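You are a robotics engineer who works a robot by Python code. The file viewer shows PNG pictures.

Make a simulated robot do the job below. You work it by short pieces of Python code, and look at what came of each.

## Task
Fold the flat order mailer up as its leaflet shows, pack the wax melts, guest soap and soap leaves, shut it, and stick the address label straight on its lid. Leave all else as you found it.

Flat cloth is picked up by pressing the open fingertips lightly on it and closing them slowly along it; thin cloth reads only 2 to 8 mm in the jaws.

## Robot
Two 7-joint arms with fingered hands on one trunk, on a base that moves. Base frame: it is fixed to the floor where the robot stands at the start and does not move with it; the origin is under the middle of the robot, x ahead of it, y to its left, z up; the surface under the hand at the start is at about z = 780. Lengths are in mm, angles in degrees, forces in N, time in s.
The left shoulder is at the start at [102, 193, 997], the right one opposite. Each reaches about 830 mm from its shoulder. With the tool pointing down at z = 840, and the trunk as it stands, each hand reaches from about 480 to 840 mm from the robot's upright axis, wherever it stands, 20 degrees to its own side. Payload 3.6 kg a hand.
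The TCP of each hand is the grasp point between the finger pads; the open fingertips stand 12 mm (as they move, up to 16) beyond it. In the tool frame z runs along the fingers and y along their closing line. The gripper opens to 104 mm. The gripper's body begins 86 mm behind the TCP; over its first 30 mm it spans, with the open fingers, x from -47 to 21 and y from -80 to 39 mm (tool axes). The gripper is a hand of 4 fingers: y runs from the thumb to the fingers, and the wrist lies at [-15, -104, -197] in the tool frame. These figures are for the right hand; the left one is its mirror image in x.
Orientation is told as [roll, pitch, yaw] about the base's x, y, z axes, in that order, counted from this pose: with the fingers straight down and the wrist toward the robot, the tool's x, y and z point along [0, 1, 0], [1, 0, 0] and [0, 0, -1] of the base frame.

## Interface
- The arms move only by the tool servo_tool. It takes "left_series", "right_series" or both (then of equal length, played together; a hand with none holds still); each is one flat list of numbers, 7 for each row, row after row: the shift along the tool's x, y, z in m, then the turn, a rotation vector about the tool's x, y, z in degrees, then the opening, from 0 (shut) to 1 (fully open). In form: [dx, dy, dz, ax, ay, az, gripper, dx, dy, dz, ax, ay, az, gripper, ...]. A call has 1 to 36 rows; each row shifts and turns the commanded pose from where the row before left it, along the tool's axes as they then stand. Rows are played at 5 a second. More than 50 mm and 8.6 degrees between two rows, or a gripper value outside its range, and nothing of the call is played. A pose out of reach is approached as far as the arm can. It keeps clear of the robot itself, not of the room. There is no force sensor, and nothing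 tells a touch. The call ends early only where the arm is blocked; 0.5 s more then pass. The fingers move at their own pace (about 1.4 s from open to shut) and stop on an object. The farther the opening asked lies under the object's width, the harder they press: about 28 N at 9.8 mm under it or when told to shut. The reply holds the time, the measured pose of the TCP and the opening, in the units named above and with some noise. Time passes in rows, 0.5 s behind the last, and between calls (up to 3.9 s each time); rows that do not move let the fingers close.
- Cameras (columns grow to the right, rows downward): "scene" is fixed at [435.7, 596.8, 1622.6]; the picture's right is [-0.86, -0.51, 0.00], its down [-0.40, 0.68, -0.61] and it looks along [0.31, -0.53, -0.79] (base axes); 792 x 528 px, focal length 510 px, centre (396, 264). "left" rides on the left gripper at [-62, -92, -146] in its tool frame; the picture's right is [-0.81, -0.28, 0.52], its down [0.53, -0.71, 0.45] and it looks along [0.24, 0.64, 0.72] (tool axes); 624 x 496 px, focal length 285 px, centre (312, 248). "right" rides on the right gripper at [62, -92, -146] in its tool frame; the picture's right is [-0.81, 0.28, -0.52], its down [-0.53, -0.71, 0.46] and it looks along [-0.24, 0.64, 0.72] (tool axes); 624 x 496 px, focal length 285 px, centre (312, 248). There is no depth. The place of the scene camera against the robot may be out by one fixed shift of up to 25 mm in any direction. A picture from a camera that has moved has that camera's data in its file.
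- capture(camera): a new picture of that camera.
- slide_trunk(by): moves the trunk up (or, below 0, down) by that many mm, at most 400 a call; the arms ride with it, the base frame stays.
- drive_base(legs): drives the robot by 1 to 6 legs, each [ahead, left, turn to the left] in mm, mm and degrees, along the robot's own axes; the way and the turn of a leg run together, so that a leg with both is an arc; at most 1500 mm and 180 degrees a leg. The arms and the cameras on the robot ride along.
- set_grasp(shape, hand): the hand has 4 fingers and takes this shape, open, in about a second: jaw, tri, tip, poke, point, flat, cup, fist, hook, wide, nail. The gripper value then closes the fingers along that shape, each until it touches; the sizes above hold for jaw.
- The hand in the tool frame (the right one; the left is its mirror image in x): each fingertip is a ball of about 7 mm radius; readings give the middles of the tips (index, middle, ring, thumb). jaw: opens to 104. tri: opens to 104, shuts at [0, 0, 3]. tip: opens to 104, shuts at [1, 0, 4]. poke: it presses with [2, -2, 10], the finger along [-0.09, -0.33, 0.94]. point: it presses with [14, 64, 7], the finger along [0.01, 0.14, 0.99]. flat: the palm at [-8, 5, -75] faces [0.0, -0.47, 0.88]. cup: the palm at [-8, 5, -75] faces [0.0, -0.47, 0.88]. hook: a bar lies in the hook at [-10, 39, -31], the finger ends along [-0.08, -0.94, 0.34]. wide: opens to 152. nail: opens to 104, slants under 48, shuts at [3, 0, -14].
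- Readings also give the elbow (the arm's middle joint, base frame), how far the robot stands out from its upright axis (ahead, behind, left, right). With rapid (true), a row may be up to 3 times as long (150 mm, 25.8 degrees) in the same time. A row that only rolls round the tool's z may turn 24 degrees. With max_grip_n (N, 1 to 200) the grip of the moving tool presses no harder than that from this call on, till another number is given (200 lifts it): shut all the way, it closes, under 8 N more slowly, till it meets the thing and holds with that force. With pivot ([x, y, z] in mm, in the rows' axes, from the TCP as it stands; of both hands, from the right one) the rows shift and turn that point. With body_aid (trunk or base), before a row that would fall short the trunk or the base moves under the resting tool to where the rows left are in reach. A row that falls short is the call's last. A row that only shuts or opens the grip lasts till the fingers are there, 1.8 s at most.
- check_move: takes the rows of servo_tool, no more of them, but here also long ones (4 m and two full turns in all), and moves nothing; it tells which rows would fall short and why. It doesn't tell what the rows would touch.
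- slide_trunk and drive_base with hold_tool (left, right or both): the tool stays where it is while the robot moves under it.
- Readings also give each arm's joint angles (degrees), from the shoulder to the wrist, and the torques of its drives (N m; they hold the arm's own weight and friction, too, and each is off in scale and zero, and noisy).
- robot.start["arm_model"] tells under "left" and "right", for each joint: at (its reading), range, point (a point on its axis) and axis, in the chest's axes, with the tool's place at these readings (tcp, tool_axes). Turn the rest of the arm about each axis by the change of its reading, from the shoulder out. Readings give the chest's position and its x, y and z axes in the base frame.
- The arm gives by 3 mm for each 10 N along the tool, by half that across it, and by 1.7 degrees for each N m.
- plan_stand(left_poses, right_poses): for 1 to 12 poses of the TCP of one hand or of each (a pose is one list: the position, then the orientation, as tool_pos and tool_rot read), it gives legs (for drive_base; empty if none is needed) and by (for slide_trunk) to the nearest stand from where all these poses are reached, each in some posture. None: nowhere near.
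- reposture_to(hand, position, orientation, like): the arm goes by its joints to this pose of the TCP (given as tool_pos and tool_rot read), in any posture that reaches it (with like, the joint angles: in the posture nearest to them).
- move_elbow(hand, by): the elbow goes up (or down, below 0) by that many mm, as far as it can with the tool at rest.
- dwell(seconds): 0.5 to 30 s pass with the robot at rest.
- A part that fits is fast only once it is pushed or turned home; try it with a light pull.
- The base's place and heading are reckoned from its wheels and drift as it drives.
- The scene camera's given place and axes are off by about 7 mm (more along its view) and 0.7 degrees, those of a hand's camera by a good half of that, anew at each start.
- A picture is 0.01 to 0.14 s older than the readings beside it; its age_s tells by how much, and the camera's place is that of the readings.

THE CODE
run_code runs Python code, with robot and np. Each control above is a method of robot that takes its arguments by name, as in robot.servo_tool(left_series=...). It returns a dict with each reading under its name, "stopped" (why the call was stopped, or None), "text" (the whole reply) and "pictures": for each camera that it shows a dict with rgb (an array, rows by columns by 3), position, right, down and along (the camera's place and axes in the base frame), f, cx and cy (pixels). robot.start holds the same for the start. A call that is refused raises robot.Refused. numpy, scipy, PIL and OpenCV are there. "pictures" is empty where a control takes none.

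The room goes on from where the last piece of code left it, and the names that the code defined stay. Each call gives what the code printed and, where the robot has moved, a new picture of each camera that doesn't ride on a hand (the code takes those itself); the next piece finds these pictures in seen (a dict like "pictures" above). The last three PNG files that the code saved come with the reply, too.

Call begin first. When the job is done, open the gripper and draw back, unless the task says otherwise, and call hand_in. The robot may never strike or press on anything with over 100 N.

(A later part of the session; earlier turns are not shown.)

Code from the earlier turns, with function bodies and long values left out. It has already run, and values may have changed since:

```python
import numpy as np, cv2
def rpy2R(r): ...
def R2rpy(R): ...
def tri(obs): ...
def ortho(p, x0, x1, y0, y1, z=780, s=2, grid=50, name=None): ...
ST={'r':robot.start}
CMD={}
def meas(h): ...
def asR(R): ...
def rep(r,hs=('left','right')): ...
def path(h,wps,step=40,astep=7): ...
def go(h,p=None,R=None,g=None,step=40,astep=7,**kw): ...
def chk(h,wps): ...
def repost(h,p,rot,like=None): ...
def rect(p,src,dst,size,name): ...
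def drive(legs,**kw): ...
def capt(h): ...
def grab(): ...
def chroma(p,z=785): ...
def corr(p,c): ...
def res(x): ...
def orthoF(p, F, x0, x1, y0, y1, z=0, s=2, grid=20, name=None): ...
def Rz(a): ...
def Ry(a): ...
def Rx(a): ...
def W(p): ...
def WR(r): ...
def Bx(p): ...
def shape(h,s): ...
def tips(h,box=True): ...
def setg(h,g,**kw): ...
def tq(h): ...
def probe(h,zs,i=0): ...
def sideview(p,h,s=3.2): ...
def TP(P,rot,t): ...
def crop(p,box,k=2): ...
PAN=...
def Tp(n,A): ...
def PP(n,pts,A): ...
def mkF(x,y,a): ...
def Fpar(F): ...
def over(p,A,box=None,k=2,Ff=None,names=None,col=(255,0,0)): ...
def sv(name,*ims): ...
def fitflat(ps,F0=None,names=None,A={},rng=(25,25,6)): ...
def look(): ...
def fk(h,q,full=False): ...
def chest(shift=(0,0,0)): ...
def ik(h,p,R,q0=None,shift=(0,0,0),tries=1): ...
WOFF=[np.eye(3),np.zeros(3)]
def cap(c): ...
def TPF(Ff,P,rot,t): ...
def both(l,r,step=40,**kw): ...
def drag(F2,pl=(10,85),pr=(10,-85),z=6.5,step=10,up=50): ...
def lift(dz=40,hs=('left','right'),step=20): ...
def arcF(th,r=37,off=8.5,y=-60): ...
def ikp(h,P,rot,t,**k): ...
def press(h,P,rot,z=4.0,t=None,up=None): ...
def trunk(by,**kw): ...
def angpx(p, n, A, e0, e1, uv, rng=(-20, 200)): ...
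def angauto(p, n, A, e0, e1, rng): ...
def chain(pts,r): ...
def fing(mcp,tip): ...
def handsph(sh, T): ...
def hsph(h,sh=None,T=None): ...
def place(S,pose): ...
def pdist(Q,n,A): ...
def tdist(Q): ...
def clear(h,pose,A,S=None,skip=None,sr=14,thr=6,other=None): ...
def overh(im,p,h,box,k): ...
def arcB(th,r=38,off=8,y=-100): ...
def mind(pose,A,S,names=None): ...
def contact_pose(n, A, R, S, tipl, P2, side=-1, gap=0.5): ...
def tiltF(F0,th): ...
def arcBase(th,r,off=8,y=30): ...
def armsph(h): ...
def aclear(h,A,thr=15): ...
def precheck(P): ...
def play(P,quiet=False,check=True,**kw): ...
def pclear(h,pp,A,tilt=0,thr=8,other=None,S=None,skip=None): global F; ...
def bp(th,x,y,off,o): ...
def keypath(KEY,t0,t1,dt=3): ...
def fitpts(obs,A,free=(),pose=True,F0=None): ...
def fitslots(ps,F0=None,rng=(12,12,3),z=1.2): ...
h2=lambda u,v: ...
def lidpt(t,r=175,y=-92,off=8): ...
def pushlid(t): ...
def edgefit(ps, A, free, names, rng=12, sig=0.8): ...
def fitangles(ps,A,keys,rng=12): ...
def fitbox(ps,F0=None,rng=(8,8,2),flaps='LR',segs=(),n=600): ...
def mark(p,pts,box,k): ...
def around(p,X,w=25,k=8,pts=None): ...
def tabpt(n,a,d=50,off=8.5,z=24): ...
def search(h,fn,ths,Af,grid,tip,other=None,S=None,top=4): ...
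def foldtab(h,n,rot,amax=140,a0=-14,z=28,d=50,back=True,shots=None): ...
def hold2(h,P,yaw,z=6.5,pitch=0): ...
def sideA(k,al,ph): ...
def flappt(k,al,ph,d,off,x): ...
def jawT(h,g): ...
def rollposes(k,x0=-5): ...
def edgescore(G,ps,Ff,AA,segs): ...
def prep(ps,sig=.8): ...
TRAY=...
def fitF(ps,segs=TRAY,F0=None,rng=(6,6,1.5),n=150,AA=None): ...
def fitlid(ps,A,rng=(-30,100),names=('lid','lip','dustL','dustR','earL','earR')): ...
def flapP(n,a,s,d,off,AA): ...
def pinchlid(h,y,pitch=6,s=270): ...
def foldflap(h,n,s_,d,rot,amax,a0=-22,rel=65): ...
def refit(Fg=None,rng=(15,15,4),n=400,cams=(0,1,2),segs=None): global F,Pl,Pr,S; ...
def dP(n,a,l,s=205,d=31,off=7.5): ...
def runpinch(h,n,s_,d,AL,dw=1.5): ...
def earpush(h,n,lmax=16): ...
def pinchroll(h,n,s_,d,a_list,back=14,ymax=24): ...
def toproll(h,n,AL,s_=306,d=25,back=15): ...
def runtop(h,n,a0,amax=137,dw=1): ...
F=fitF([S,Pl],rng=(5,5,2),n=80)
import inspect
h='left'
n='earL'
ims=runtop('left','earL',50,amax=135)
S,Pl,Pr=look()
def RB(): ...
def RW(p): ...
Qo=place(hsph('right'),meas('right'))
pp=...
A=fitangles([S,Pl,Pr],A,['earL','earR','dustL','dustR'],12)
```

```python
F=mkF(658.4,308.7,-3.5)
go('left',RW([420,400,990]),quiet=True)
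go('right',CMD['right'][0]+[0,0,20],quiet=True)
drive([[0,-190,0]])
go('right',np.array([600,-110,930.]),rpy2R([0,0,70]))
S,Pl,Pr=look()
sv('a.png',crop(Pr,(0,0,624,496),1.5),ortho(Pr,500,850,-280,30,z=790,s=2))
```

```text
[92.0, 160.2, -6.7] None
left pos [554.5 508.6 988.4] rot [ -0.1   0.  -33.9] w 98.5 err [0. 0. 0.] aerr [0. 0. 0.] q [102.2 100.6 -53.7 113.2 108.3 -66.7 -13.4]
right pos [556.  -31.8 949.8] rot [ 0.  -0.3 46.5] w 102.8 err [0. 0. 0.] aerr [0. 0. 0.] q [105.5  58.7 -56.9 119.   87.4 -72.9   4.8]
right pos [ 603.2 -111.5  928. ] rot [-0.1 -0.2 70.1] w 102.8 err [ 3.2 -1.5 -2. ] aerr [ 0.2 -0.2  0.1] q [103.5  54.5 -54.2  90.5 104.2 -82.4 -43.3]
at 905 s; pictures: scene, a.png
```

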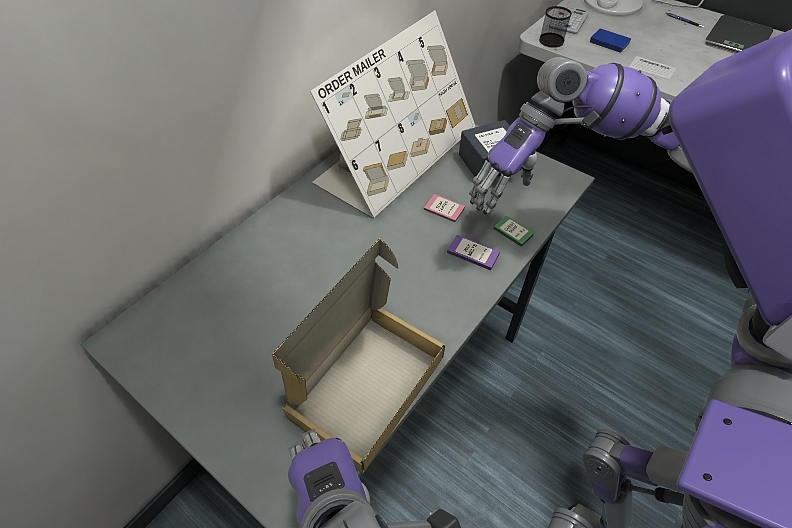

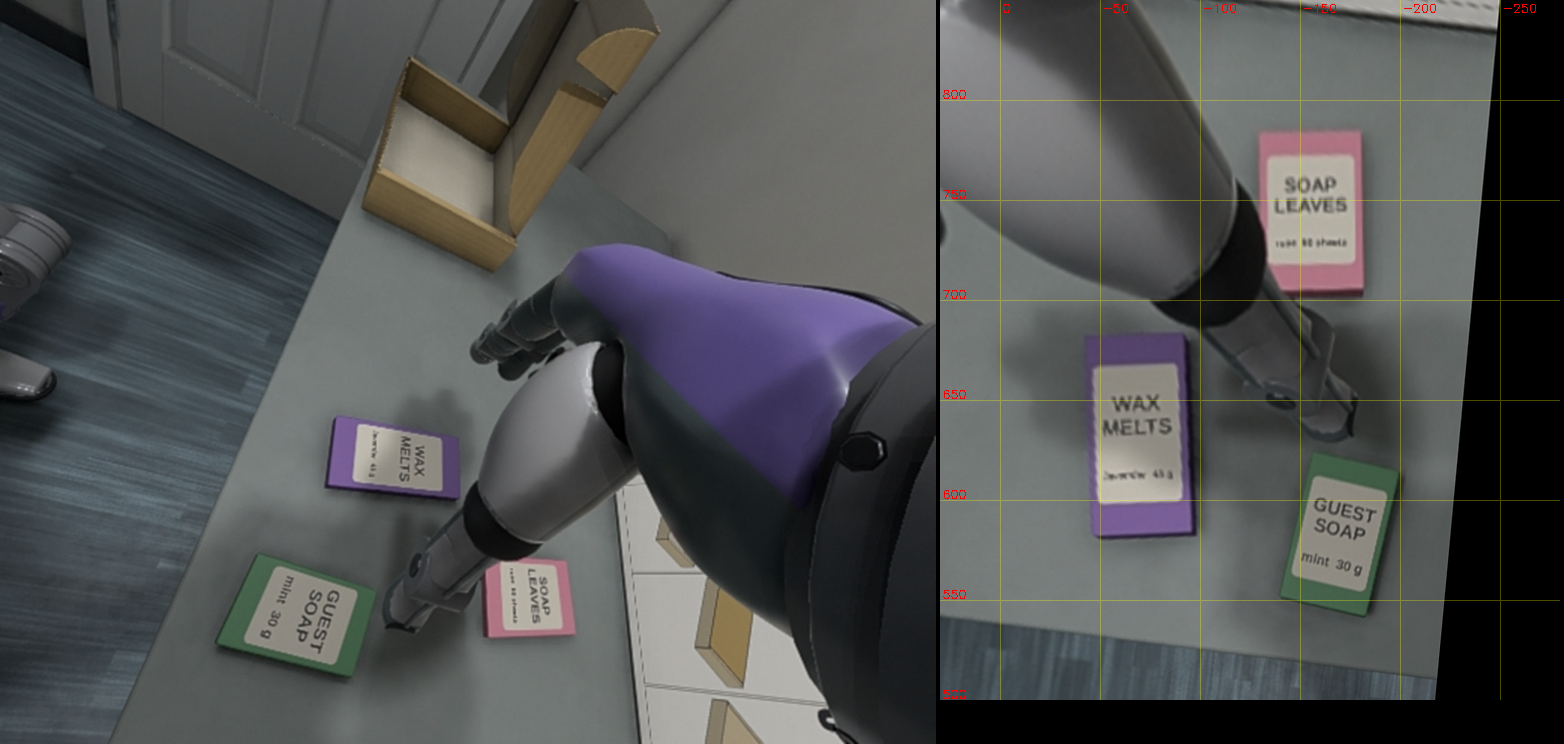

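```python
V1=Pr
go('right',np.array([650,-20,880.]),rpy2R([0,0,88]));robot.dwell(seconds=.5);V2=cap('right')
go('right',np.array([740,-60,890.]),rpy2R([0,0,80]));robot.dwell(seconds=.5);V3=cap('right')
S=cap('scene')
sv('a.png',crop(V2,(0,0,624,496),1.5),crop(V3,(0,0,624,496),1.5))
sv('b.png',*[ortho(v,520,820,-230,-10,z=790,s=2,grid=20) for v in (V1,V2,V3,S)])
```

```text
right pos [650.9 -20.6 879.6] rot [ 0.1  0.4 88. ] w 102.8 err [ 0.9 -0.6 -0.4] aerr [-0.4  0.1 -0. ] q [104.9  34.4 -59.8  73.1 101.5 -85.5 -59.5]
right pos [737.7 -59.3 888.9] rot [ 0.   0.2 79.8] w 102.8 err [-2.3  0.7 -1.1] aerr [-0.2  0.  -0.2] q [115.5  18.1 -59.1  29.8  97.5 -88.8 -76.4]
at 909 s; pictures: scene, a.png, b.png
```

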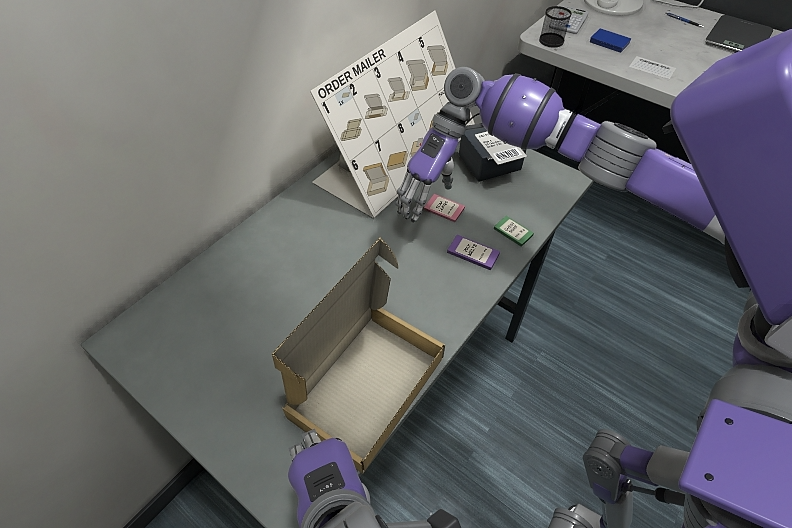

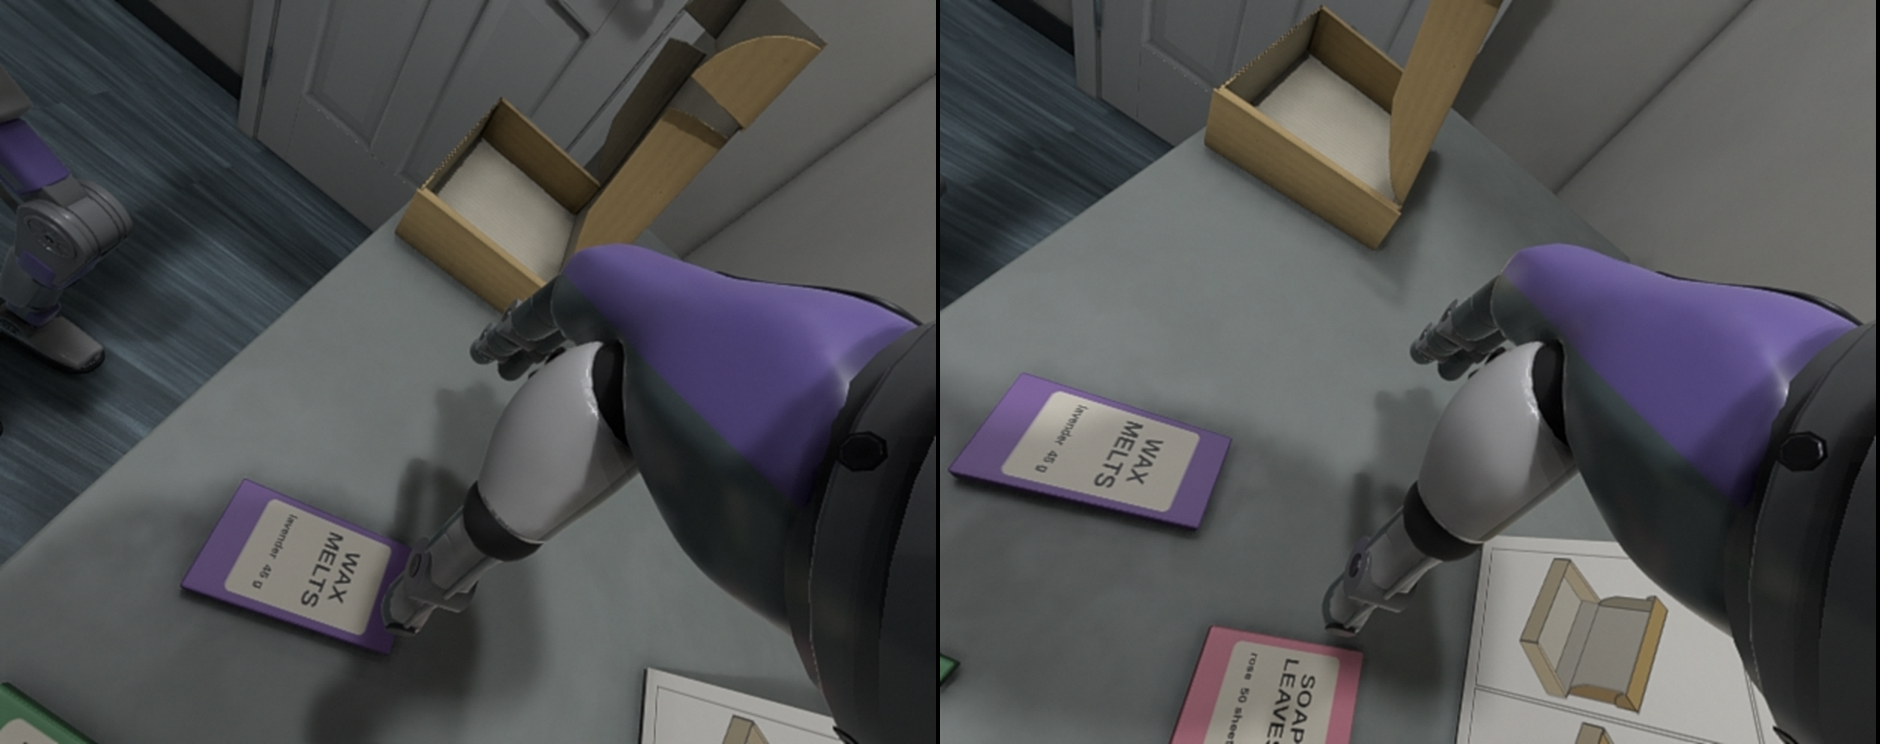

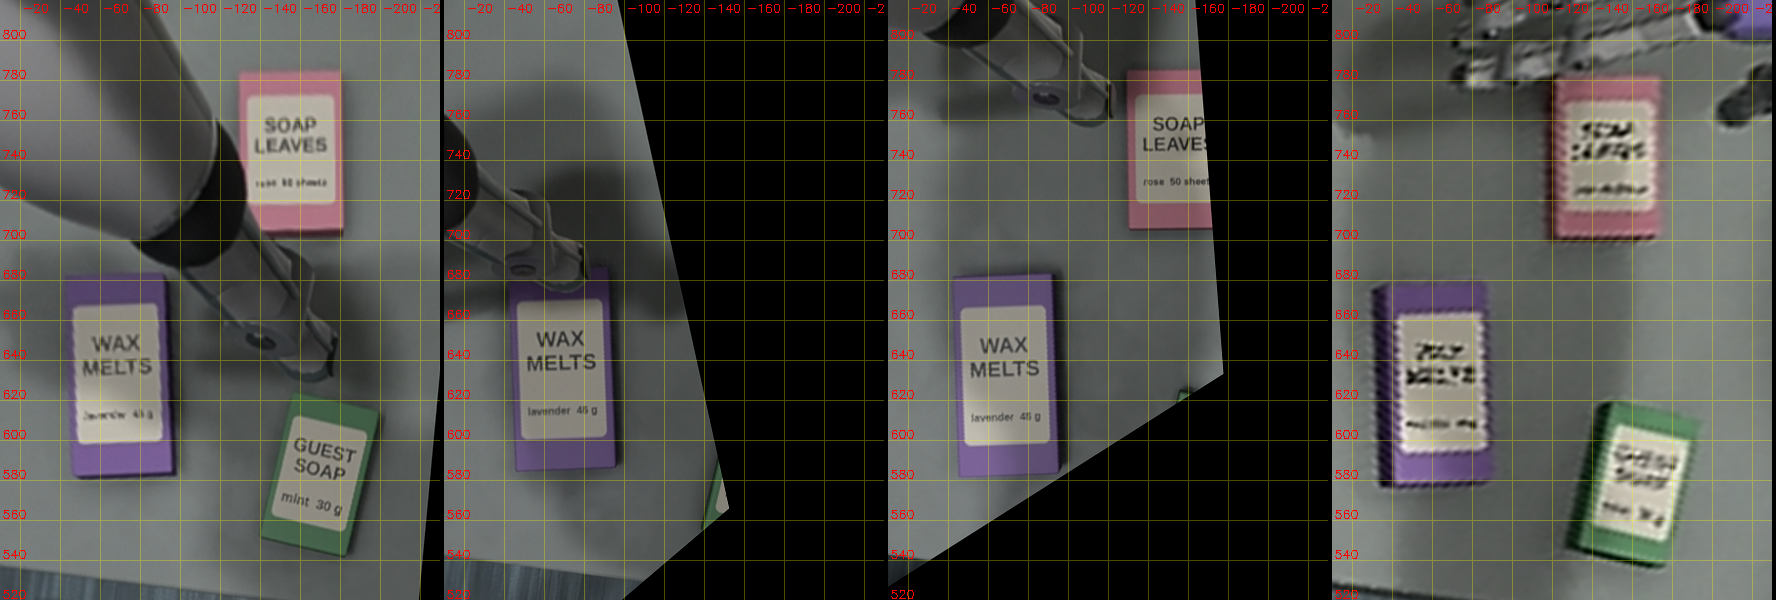

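```python
Pl=cap('left')
for v in (V1,V2,V3,Pl,S): fitF([v],TRAY,F0=F,rng=(12,15,2),n=300)
print(WOFF)
T=tips('right',False);TL=tips('left',False)
sv('a.png',around(S,T.mean(0),45,7,[(t,7) for t in T]),around(S,TL.mean(0),55,6,[(t,7) for t in TL]))
sv('b.png',over(V2,A,None,1.4),over(Pl,A,None,1.4))
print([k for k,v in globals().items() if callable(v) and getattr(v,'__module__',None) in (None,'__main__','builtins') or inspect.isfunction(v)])
```

```text
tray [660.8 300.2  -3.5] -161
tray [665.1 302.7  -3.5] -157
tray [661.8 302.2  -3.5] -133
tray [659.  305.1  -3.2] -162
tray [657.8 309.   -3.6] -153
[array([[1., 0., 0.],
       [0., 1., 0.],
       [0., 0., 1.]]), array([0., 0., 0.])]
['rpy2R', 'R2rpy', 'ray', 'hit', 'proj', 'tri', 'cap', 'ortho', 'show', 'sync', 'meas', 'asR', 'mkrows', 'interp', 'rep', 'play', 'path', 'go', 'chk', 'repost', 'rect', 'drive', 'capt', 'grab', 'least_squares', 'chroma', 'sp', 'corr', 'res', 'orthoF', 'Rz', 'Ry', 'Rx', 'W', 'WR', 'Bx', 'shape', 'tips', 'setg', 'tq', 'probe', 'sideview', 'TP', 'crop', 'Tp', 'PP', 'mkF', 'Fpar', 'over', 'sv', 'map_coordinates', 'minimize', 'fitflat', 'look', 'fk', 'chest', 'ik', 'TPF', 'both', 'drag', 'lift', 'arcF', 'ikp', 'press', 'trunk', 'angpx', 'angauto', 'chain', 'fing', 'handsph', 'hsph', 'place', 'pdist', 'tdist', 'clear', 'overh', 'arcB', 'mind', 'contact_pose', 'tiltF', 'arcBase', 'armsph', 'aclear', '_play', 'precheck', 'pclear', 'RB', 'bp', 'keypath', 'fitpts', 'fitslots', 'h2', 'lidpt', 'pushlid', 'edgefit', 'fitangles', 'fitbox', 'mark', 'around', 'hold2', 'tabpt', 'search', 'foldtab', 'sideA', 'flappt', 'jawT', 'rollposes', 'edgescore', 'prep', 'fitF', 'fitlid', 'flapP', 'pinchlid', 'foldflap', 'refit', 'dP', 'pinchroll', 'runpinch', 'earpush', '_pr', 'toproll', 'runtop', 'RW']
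at 909 s; pictures: a.png, b.png
```

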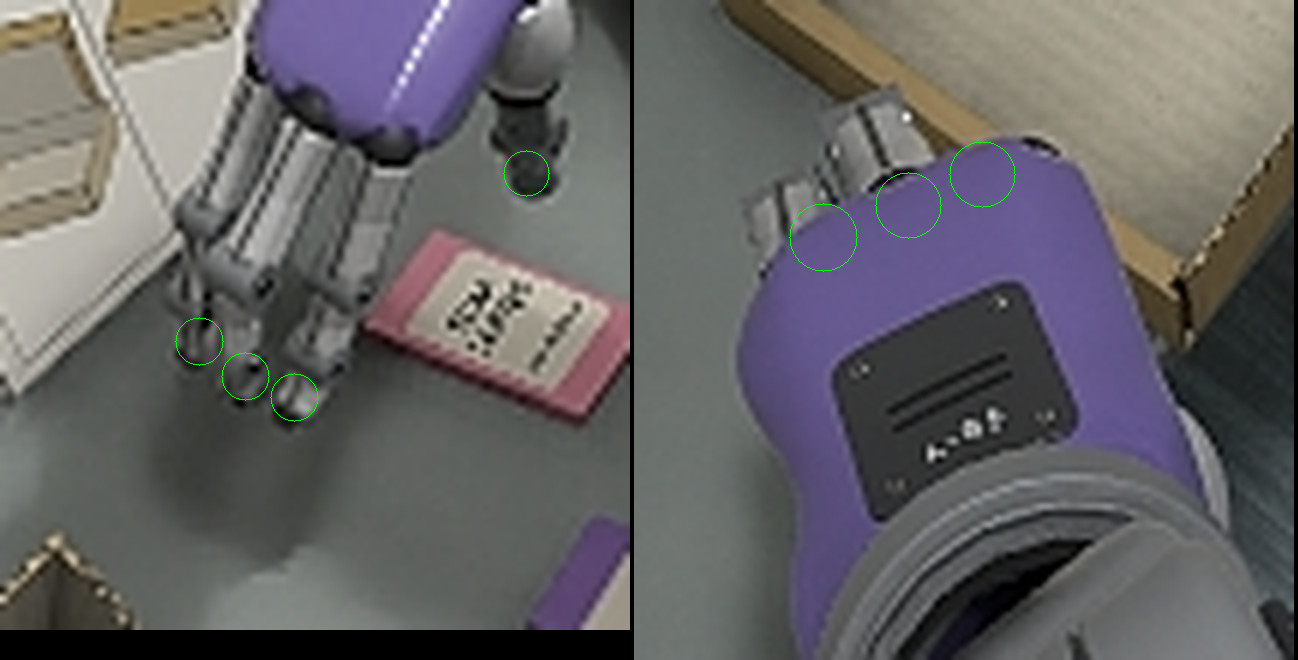

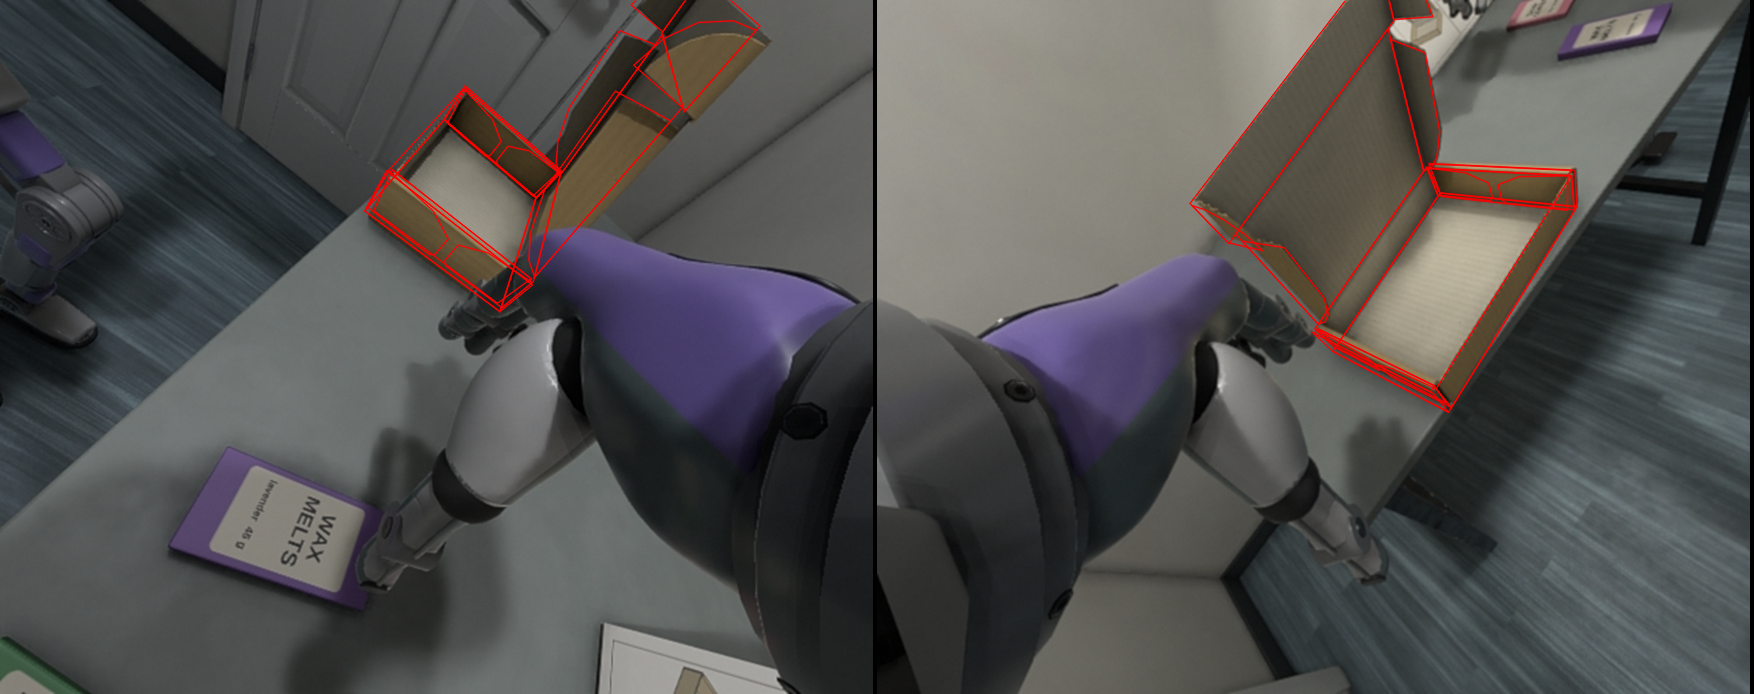

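```python
F=mkF(659.5,305.,-3.4)
def G(h,P,rot,tx=-3):
    R=asR(rot);m=1 if h=='right' else -1
    return np.asarray(P,float)-R@np.array([tx*m,0,0.]),R
plan={'wax':((632,-68,793),92,(-17,55,15),90,50),'soap':((582,-168,792.5),-12.5,(-8,-2,15),0,75),'leaves':((744,-153,792),1,(-8,-58,14.5),0,80)}
for k,(P,y,Q,yb,w) in plan.items():
    p,R=G('right',P,[0,0,y]);q,R2=G('right',W(Q),WR([0,0,yb]))
    print(k,'pick',ik('right',p,R,tries=3),'\n place',ik('right',q,R2,tries=3),[clear('right',(q+[0,0,dz],R2),A,S=hsph('right','jaw',jawT('right',(w+8)/103.5)),thr=12) for dz in (0,40,80)])
```

```text
wax pick (array([100.6,  41.1, -69.6,  71.5, 108. , -78.1, -74.9]), np.float64(0.001069643322550892), np.float64(36.878347292299395)) 
 place (array([108.9, -18.9, -83.7,  37. ,  98.8, -57.5, -45.7]), np.float64(0.020776530372800334), np.float64(4.116027297166752)) [{'base': 2, 'lip': 11, 'ftL': 10, 'spL': 8, 'inL': 8, 'table': 4}, {'lip': 6}, {'lip': 10, 'dustL': 10}]
soap pick (array([ 90. ,  67.7, -70.4, 118.2,  41.3, -66.2,  63.3]), np.float64(0.0008406350721763312), np.float64(25.824497438458167)) 
 place (array([108.8, -12.9, -91.4,  69.1,  39.5, -81.2,  83.6]), np.float64(0.006488433053318645), np.float64(10.101054983183507)) [{'base': 2, 'table': 4}, {}, {}]
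leaves pick (array([ 97. ,  41.3, -64.5,  74.7,  54.4, -57.7,  25.4]), np.float64(0.00010659604221118316), np.float64(57.319479909466416)) 
 place (array([110.8,  -2.1, -93.6,  82.2,  41.1, -81.5,  86.6]), np.float64(0.002509878047445059), np.float64(20.948516003056554)) [{'base': 1, 'front': 11, 'dustR': 11, 'table': 3}, {'front': 11, 'dustR': 6}, {'dustR': 4}]
at 909 s; pictures: none, as the robot has not moved
```

```python
for sh in [(0,50,0),(0,80,0),(0,110,0)]:
  print(sh)
  for k,(P,y,Q,yb,w) in plan.items():
    p,R=G('right',P,[0,0,y]);q,R2=G('right',W(Q),WR([0,0,yb]))
    print(' ',k,['%d/%d'%ik('right',a+[0,0,dz],b,tries=2,shift=sh)[1:] for a,b in ((p,R),(q,R2)) for dz in (0,90)])
```

```text
(0, 50, 0)
  wax ['0/33', '0/28', '0/15', '0/17']
  soap ['0/30', '0/27', '0/19', '0/20']
  leaves ['0/59', '0/50', '0/29', '0/30']
(0, 80, 0)
  wax ['0/31', '0/26', '0/21', '0/22']
  soap ['0/33', '0/30', '0/25', '0/25']
  leaves ['0/60', '0/52', '0/34', '0/32']
(0, 110, 0)
  wax ['0/28', '0/23', '0/26', '0/27']
  soap ['0/38', '0/34', '0/30', '0/30']
  leaves ['0/57', '0/52', '0/35', '0/33']
at 909 s; pictures: none, as the robot has not moved
```

```python
go('right',np.array([640,-100,880.]),rpy2R([0,0,88]),quiet=True)
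drive([[0,80,0]])
p,R=G('right',(632,-68,850),[0,0,92])
go('right',p,R,0.75);robot.dwell(seconds=.4)
S,Pl,Pr=look()
for v in (Pl,Pr): fitF([v],TRAY,F0=F,rng=(8,8,2),n=150)
print(tips('right',False))
sv('a.png',crop(Pr,(0,0,624,496),1.4),ortho(Pr,520,720,-160,0,z=792,s=3,grid=20))
```

```text
[100.9, 239.2, -6.6] None
left pos [561.8 588.8 990. ] rot [ -0.2   0.  -33.9] w 98.5 err [0. 0. 0.] aerr [0. 0. 0.] q [102.2 100.6 -53.7 113.2 108.3 -66.7 -13.4]
right pos [652.2 -21.4 877.6] rot [ 0.1  0.1 87.9] w 102.8 err [0. 0. 0.] aerr [0. 0. 0.] q [104.2  41.4 -57.3  69.2 104.3 -90.2 -68.7]
right pos [626.9 -66.6 850.5] rot [ 0.   0.  91.7] w 79.5 err [-2.1  1.5  0.5] aerr [ 0.  -0.  -0.3] q [100.   46.3 -55.8  68.5 105.5 -92.9 -78.4]
Traceback (most recent call last):
  File "code138", line 4, in <module>
    go('right',p,R,0.75);robot.dwell(seconds=.4)
                         ~~~~~~~~~~~^^^^^^^^^^^^
Refused: 0.4 is not a number from 0.5 to 30
at 912 s; pictures: scene
```

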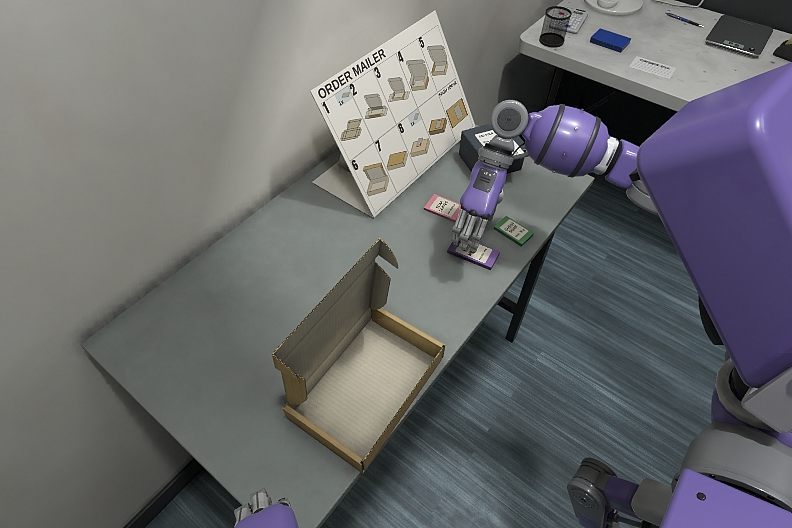

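```python
S,Pl,Pr=look()
for v in (Pl,Pr): fitF([v],TRAY,F0=F,rng=(8,8,2),n=150)
print(tips('right',False))
sv('a.png',crop(Pr,(0,0,624,496),1.4),ortho(Pr,520,720,-160,0,z=792,s=3,grid=20))
```

```text
tray [660.4 304.1  -3.5] -159
tray [666.5 289.4  -3.5] -147
[[ 618.6  -21.6  846.2]
 [ 636.   -19.3  847. ]
 [ 653.9  -17.4  851.2]
 [ 627.2 -114.4  848.1]]
at 912 s; pictures: a.png
```

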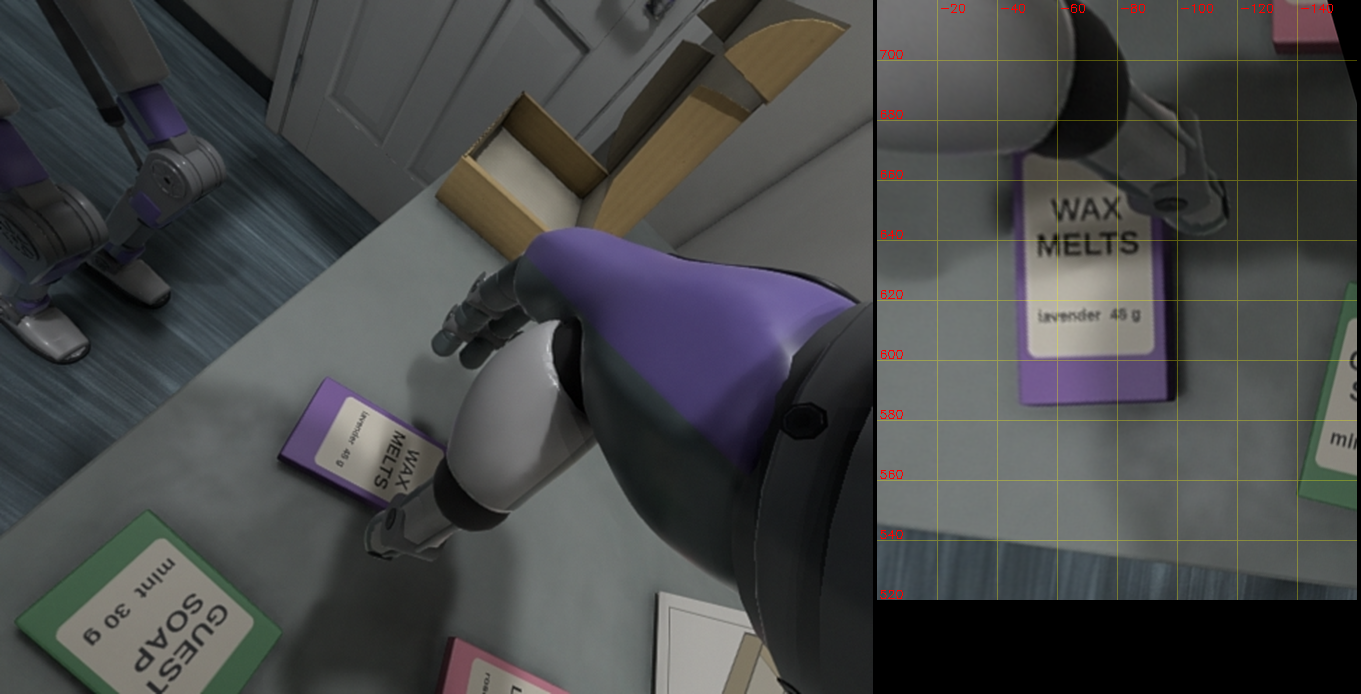

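```python
F=mkF(660.2,304.3,-3.5)
def pick(P,yaw,w,N=10,h='right'):
    p,R=G(h,P,[0,0,yaw])
    go(h,p+[0,0,20],R,quiet=True,step=20);go(h,p,step=5,quiet=True);print(tips(h,False))
    setg(h,max(0,(w-14)/103.5),max_grip_n=N);ST['r']=robot.dwell(seconds=.6);print('w',ST['r'][h+'_gripper_width']);print(tips(h,False))
    go(h,p+[0,0,16],step=4,quiet=True);go(h,p+[0,0,80],step=16,quiet=True);print('w',ST['r'][h+'_gripper_width'])
pick((634,-70,793),92,50)
S,Pl,Pr=look();sv('a.png',crop(Pr,(100,150,500,496),2),around(S,meas('right')[0],50,6))
```

```text
[[ 621.1  -24.8  788.8]
 [ 638.8  -23.7  789.1]
 [ 655.9  -23.2  793. ]
 [ 630.6 -117.5  789.7]]
w 43.3
[[ 623.4  -42.6  788.9]
 [ 639.2  -41.8  789.1]
 [ 657.1  -41.1  793. ]
 [ 630.3 -102.4  789.7]]
w 42.7
at 920 s; pictures: scene, a.png
```

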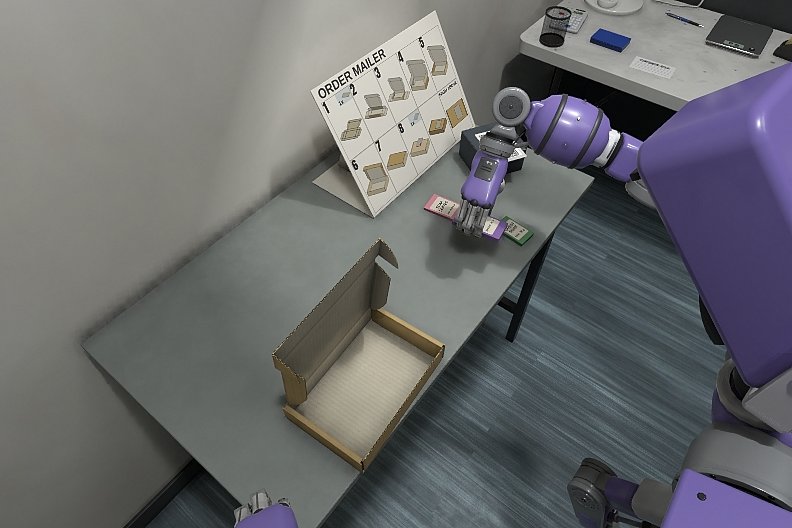

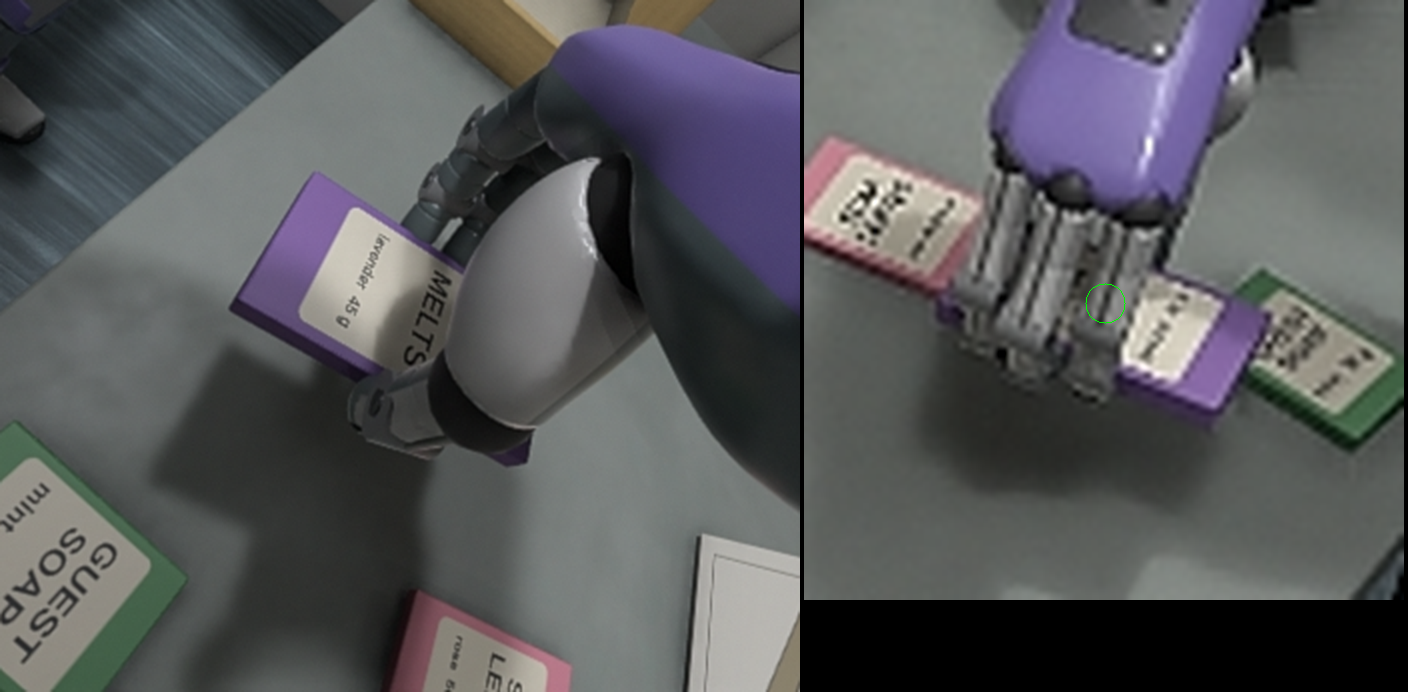

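```python
def armS(h,q):
    c,Rc=chest();_,_,J=fk(h,q,True);w=c+Rc@J[5][0];e=c+Rc@J[3][0]
    return np.array(chain([Bx(w),Bx(e)],56))
def armclear(h,pp,A,thr=25,other=None):
    q=ST['r'][h+'_joint angles'];o={};mm=99
    for i,p in enumerate(pp):
        q,e,m=ik(h,p[0],p[1],q0=q);Q=armS(h,q);mm=min(mm,m if e<2 else -e)
        d={n:pdist(Q,n,A).min() for n in PAN};d['table']=tdist(Q).min()
        if other is not None: d['other']=(np.linalg.norm(Q[:,None,:3]-other[None,:,:3],axis=-1)-Q[:,None,3]-other[None,:,3]).min()
        for k,v in d.items():
            if v<thr and (k not in o or v<o[k][0]): o[k]=(int(v),i)
    return o,int(mm)
h='right'
for yb in (90,75):
    q,R2=G(h,W((-17,55,90)),WR([0,0,yb]))
    pp=path(h,[(W([-75,-220,95]),R2),(W([-75,20,95]),),(q,),(q-[0,0,75],)],step=30)
    print(yb,pclear(h,pp,A,thr=12),armclear(h,pp,A))
```

```text
90 {'lip': (6, 17), 'dustL': (11, 16), 'base': (2, 19), 'table': (3, 19)} ({'lip': (-1, 17), 'earR': (0, 19), 'lid': (4, 19), 'dustR': (1, 19)}, 22)
75 {'base': (2, 19), 'spL': (12, 19), 'inL': (12, 19), 'table': (3, 19)} ({'earR': (19, 19), 'dustR': (21, 19)}, 26)
at 920 s; pictures: none, as the robot has not moved
```

```python
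q,R2=G(h,W((-19,55,75)),WR([0,0,82]))
pp=path(h,[(W([-75,-220,95]),R2),(W([-75,20,95]),),(q,)],step=25)
print(pclear(h,pp,A,thr=12),armclear(h,pp,A));play({h:pp})
S,Pl,Pr=look();sv('a.png',over(Pr,A,(100,100,500,496),1.8),over(Pl,A,(250,50,600,400),2))
```

```text
{} ({'lip': (16, 19)}, 25)
right pos [641.3 361.4 855.9] rot [ 0.  -0.1 78.7] w 42.6 err [-0.4  0.4  0.9] aerr [ 0.1 -0.   0.2] q [105.2   1.  -69.1  71.6  79.  -67.9 -21.7]
at 924 s; pictures: scene, a.png
```

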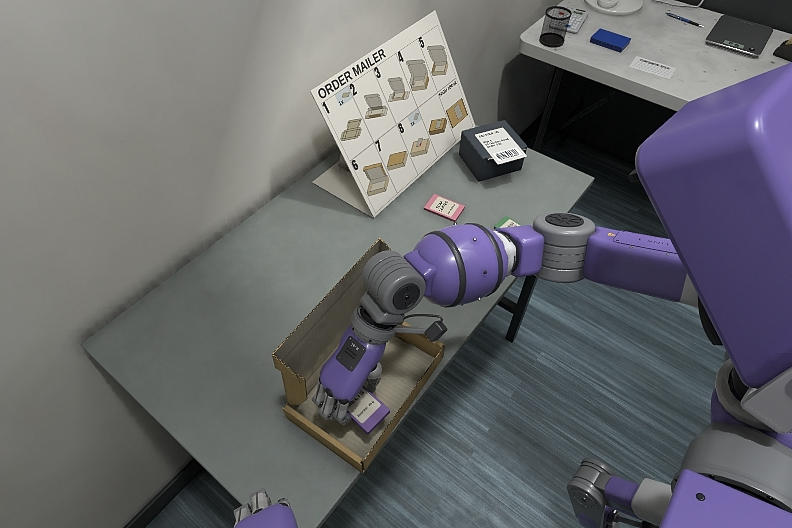

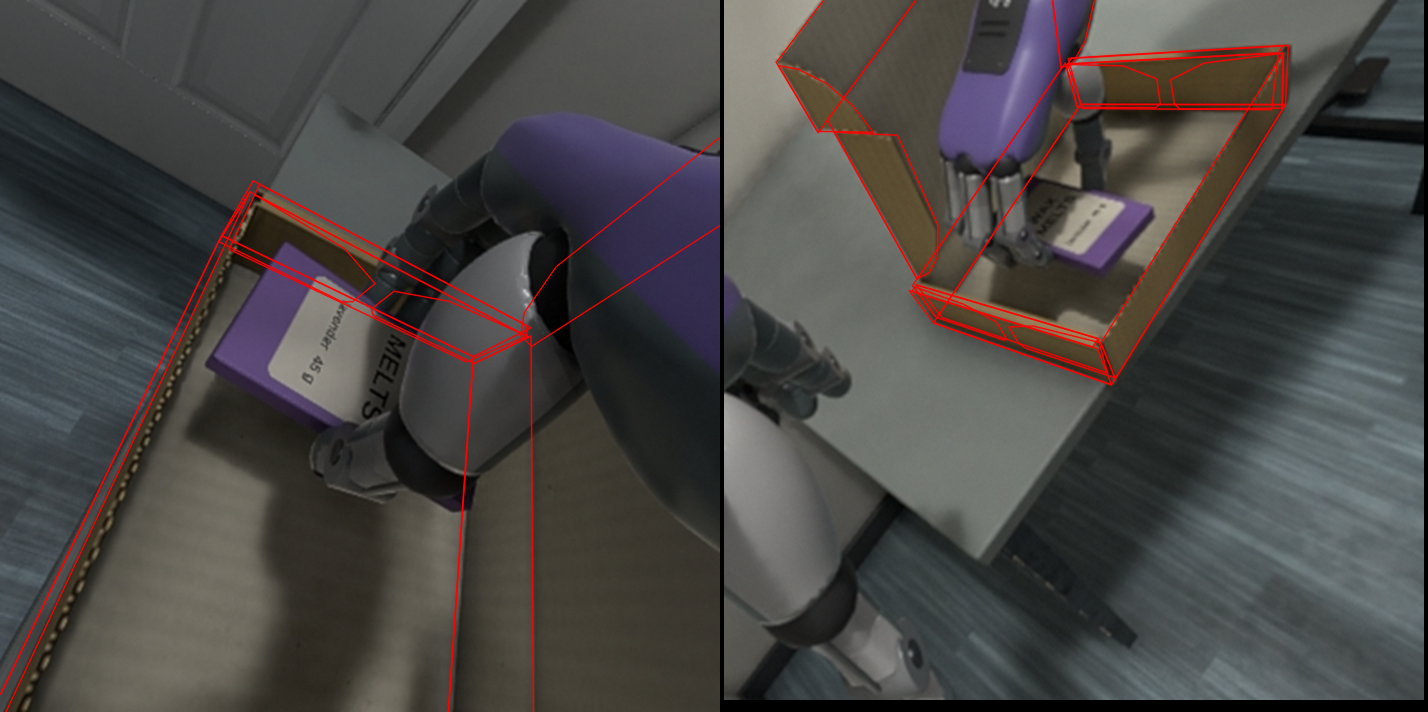

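```python
def putdown(z,w,h='right',op=9):
    p=CMD[h][0].copy();p[2]=780+z+14;go(h,p,step=12,quiet=True);p[2]=780+z;go(h,p,step=4,quiet=True);print(tips(h))
    setg(h,min(1,(w+op)/103.5));ST['r']=robot.dwell(seconds=.5);print('w',ST['r'][h+'_gripper_width'])
    go(h,p+[0,0,20],step=6,quiet=True);go(h,p+[0,0,60],step=15,quiet=True)
go(h,CMD[h][0]+F[1]@[2,1,0],quiet=True)
putdown(15.5,48,op=6)
pp=path(h,[(W([-75,20,95]),),(W([-75,-220,95]),WR([0,0,45]))],step=30);print(pclear(h,pp,A,thr=12),armclear(h,pp,A));play({h:pp},quiet=True)
p,R=G(h,(585,-171,850),[0,0,-12.5]);go(h,p,R,1.0);robot.dwell(seconds=.5)
S,Pl,Pr=look();print(tips(h,False))
sv('a.png',crop(Pr,(0,0,624,496),1.2),ortho(Pr,500,680,-240,-100,z=790,s=3,grid=20),orthoF(Pl,F,-100,100,-140,140,z=13,s=2.2))
```

```text
[[-20.9  85.6  11.9]
 [ -5.6  82.2  11.5]
 [ 11.   80.1  16.2]
 [-24.   25.4  12.4]]
w 54.0
{} ({}, 22)
right pos [ 583.2 -169.7  852.1] rot [  0.1  -0.1 -12.4] w 98.9 err [-2.4 -1.6  2.1] aerr [ 0.1 -0.1  0.1] q [ 85.1  78.2 -55.5 113.8  56.7 -62.3  45.7]
[[ 641.9 -176.4  849.7]
 [ 638.6 -192.9  848. ]
 [ 635.8 -210.2  852. ]
 [ 525.3 -157.   850.1]]
at 937 s; pictures: scene, a.png
```

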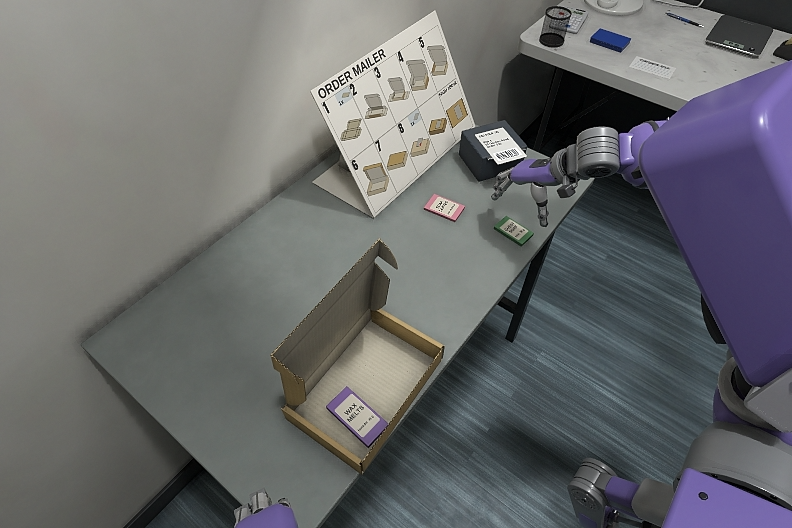

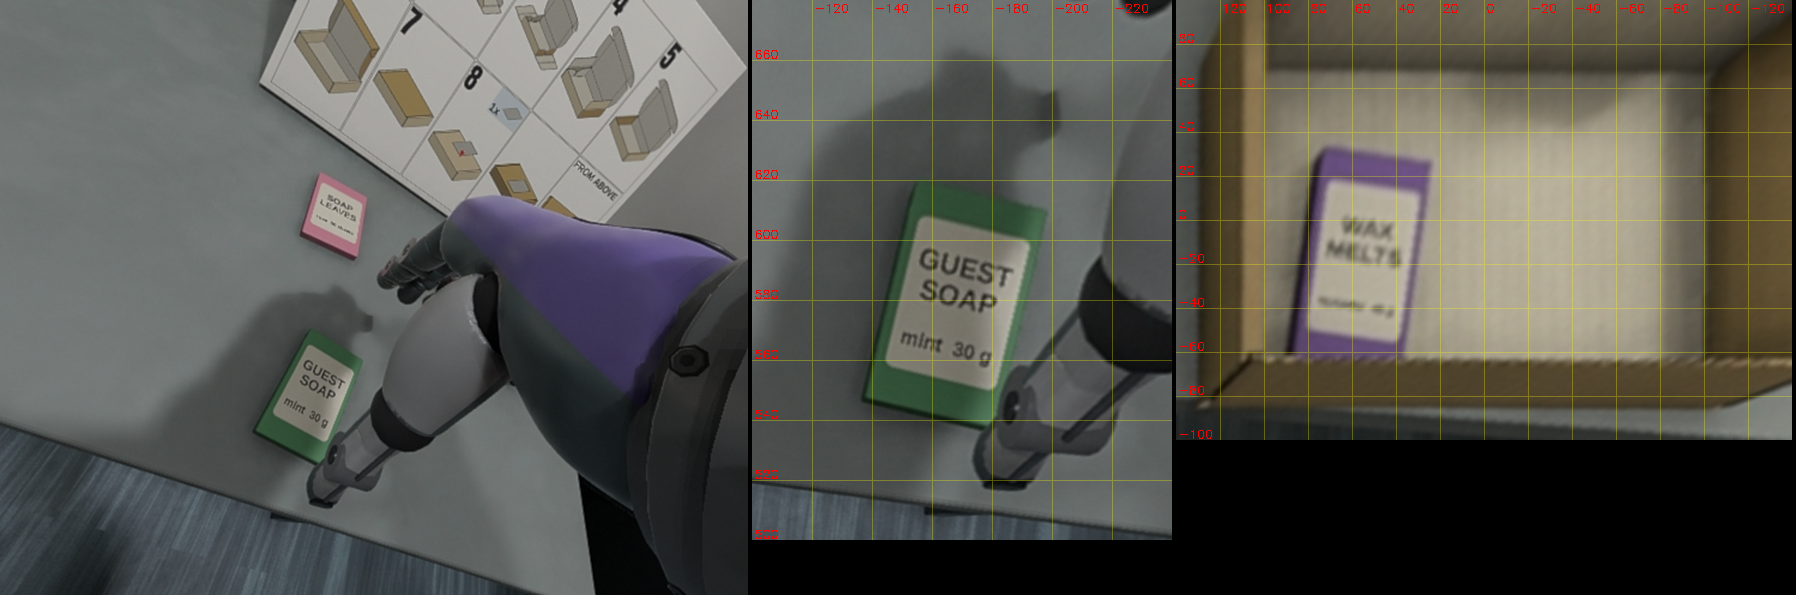

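```python
pick((582,-169,792.5),-12.5,75)
V=cap('right');Pl=cap('left');S=cap('scene')
for v in (Pl,S): fitF([v],TRAY,F0=F,rng=(6,6,2),n=100)
sv('a.png',crop(V,(100,150,500,496),2))
```

```text
[[ 639.  -173.8  790.6]
 [ 635.7 -190.3  788.9]
 [ 632.9 -207.7  792.9]
 [ 522.3 -154.6  791. ]]
w 69.5
[[ 625.9 -171.5  789.6]
 [ 622.2 -188.   788.7]
 [ 613.9 -203.   792.7]
 [ 541.9 -158.6  789.8]]
w 69.5
tray [660.5 305.9  -3.7] -156
tray [657.8 310.5  -3.4] -172
at 943 s; pictures: scene, a.png
```

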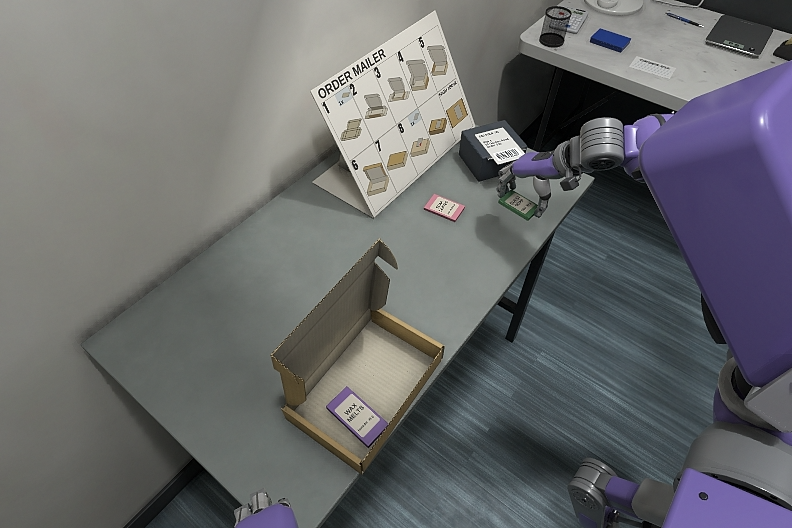

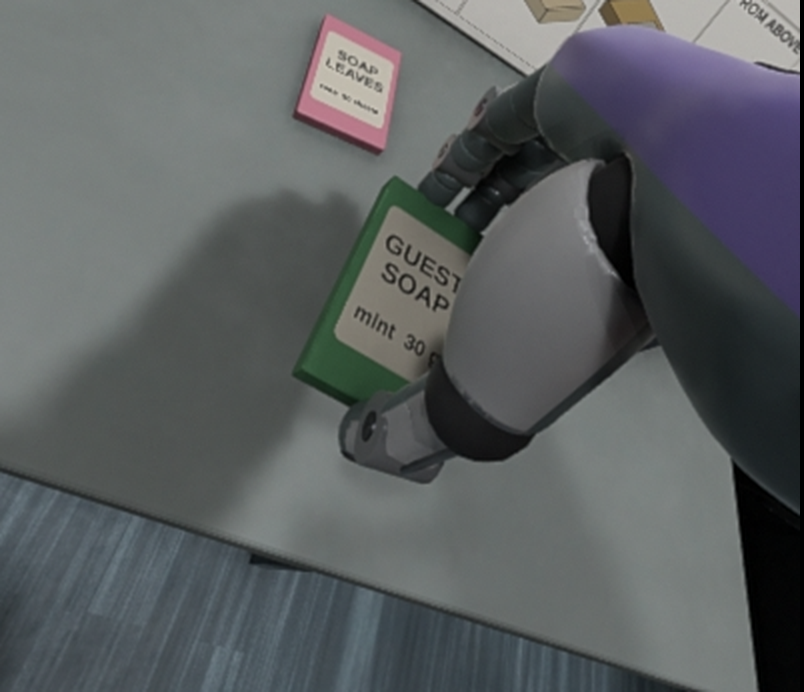

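```python
F=mkF(660.4,305.8,-3.6)
q,R2=G(h,W((-10,-5,75)),WR([0,0,0]))
pp=path(h,[(W([-70,-220,95]),R2),(W([-70,-30,95]),),(q,)],step=25)
print(pclear(h,pp+[(q-[0,0,60],R2)],A,thr=12),armclear(h,pp,A));play({h:pp})
putdown(15.0,73,op=7)
pp=path(h,[(W([-70,-30,95]),),(W([-70,-220,95]),)],step=30);print(pclear(h,pp,A,thr=12),armclear(h,pp,A));play({h:pp},quiet=True)
p,R=G(h,(735,-153,850),[0,0,1]);go(h,p,R,1.0);robot.dwell(seconds=.5)
S,Pl,Pr=look();print(tips(h,False))
sv('a.png',crop(Pr,(0,0,624,496),1.2),ortho(Pr,680,880,-230,-90,z=788,s=3,grid=20),orthoF(Pl,F,-100,100,-140,140,z=12,s=2.2))
```

```text
{'base': (1, 22), 'table': (3, 22)} ({}, 14)
right pos [649.7 305.3 854.1] rot [-0.2  0.1 -3.7] w 68.1 err [-0.6  0.9 -0.9] aerr [-0.2  0.1 -0.1] q [108.7   2.7 -80.4  91.1  38.7 -93.3  79.3]
[[ 35.3   4.3  15.8]
 [ 35.3 -12.9  13.1]
 [ 30.2 -29.2  17.2]
 [-49.4  -0.8  14. ]]
w 78.5
{} ({}, 15)
right pos [ 733.9 -146.5  847.3] rot [0.3 0.3 1.1] w 95.6 err [-1.   3.5 -2.7] aerr [0.3 0.3 0.1] q [107.9  51.8 -73.   74.2  70.4 -56.4  16.1]
[[ 791.3 -139.9  843.4]
 [ 792.6 -156.5  842.3]
 [ 794.5 -171.7  846.3]
 [ 674.1 -147.8  846.8]]
at 960 s; pictures: scene, a.png
```

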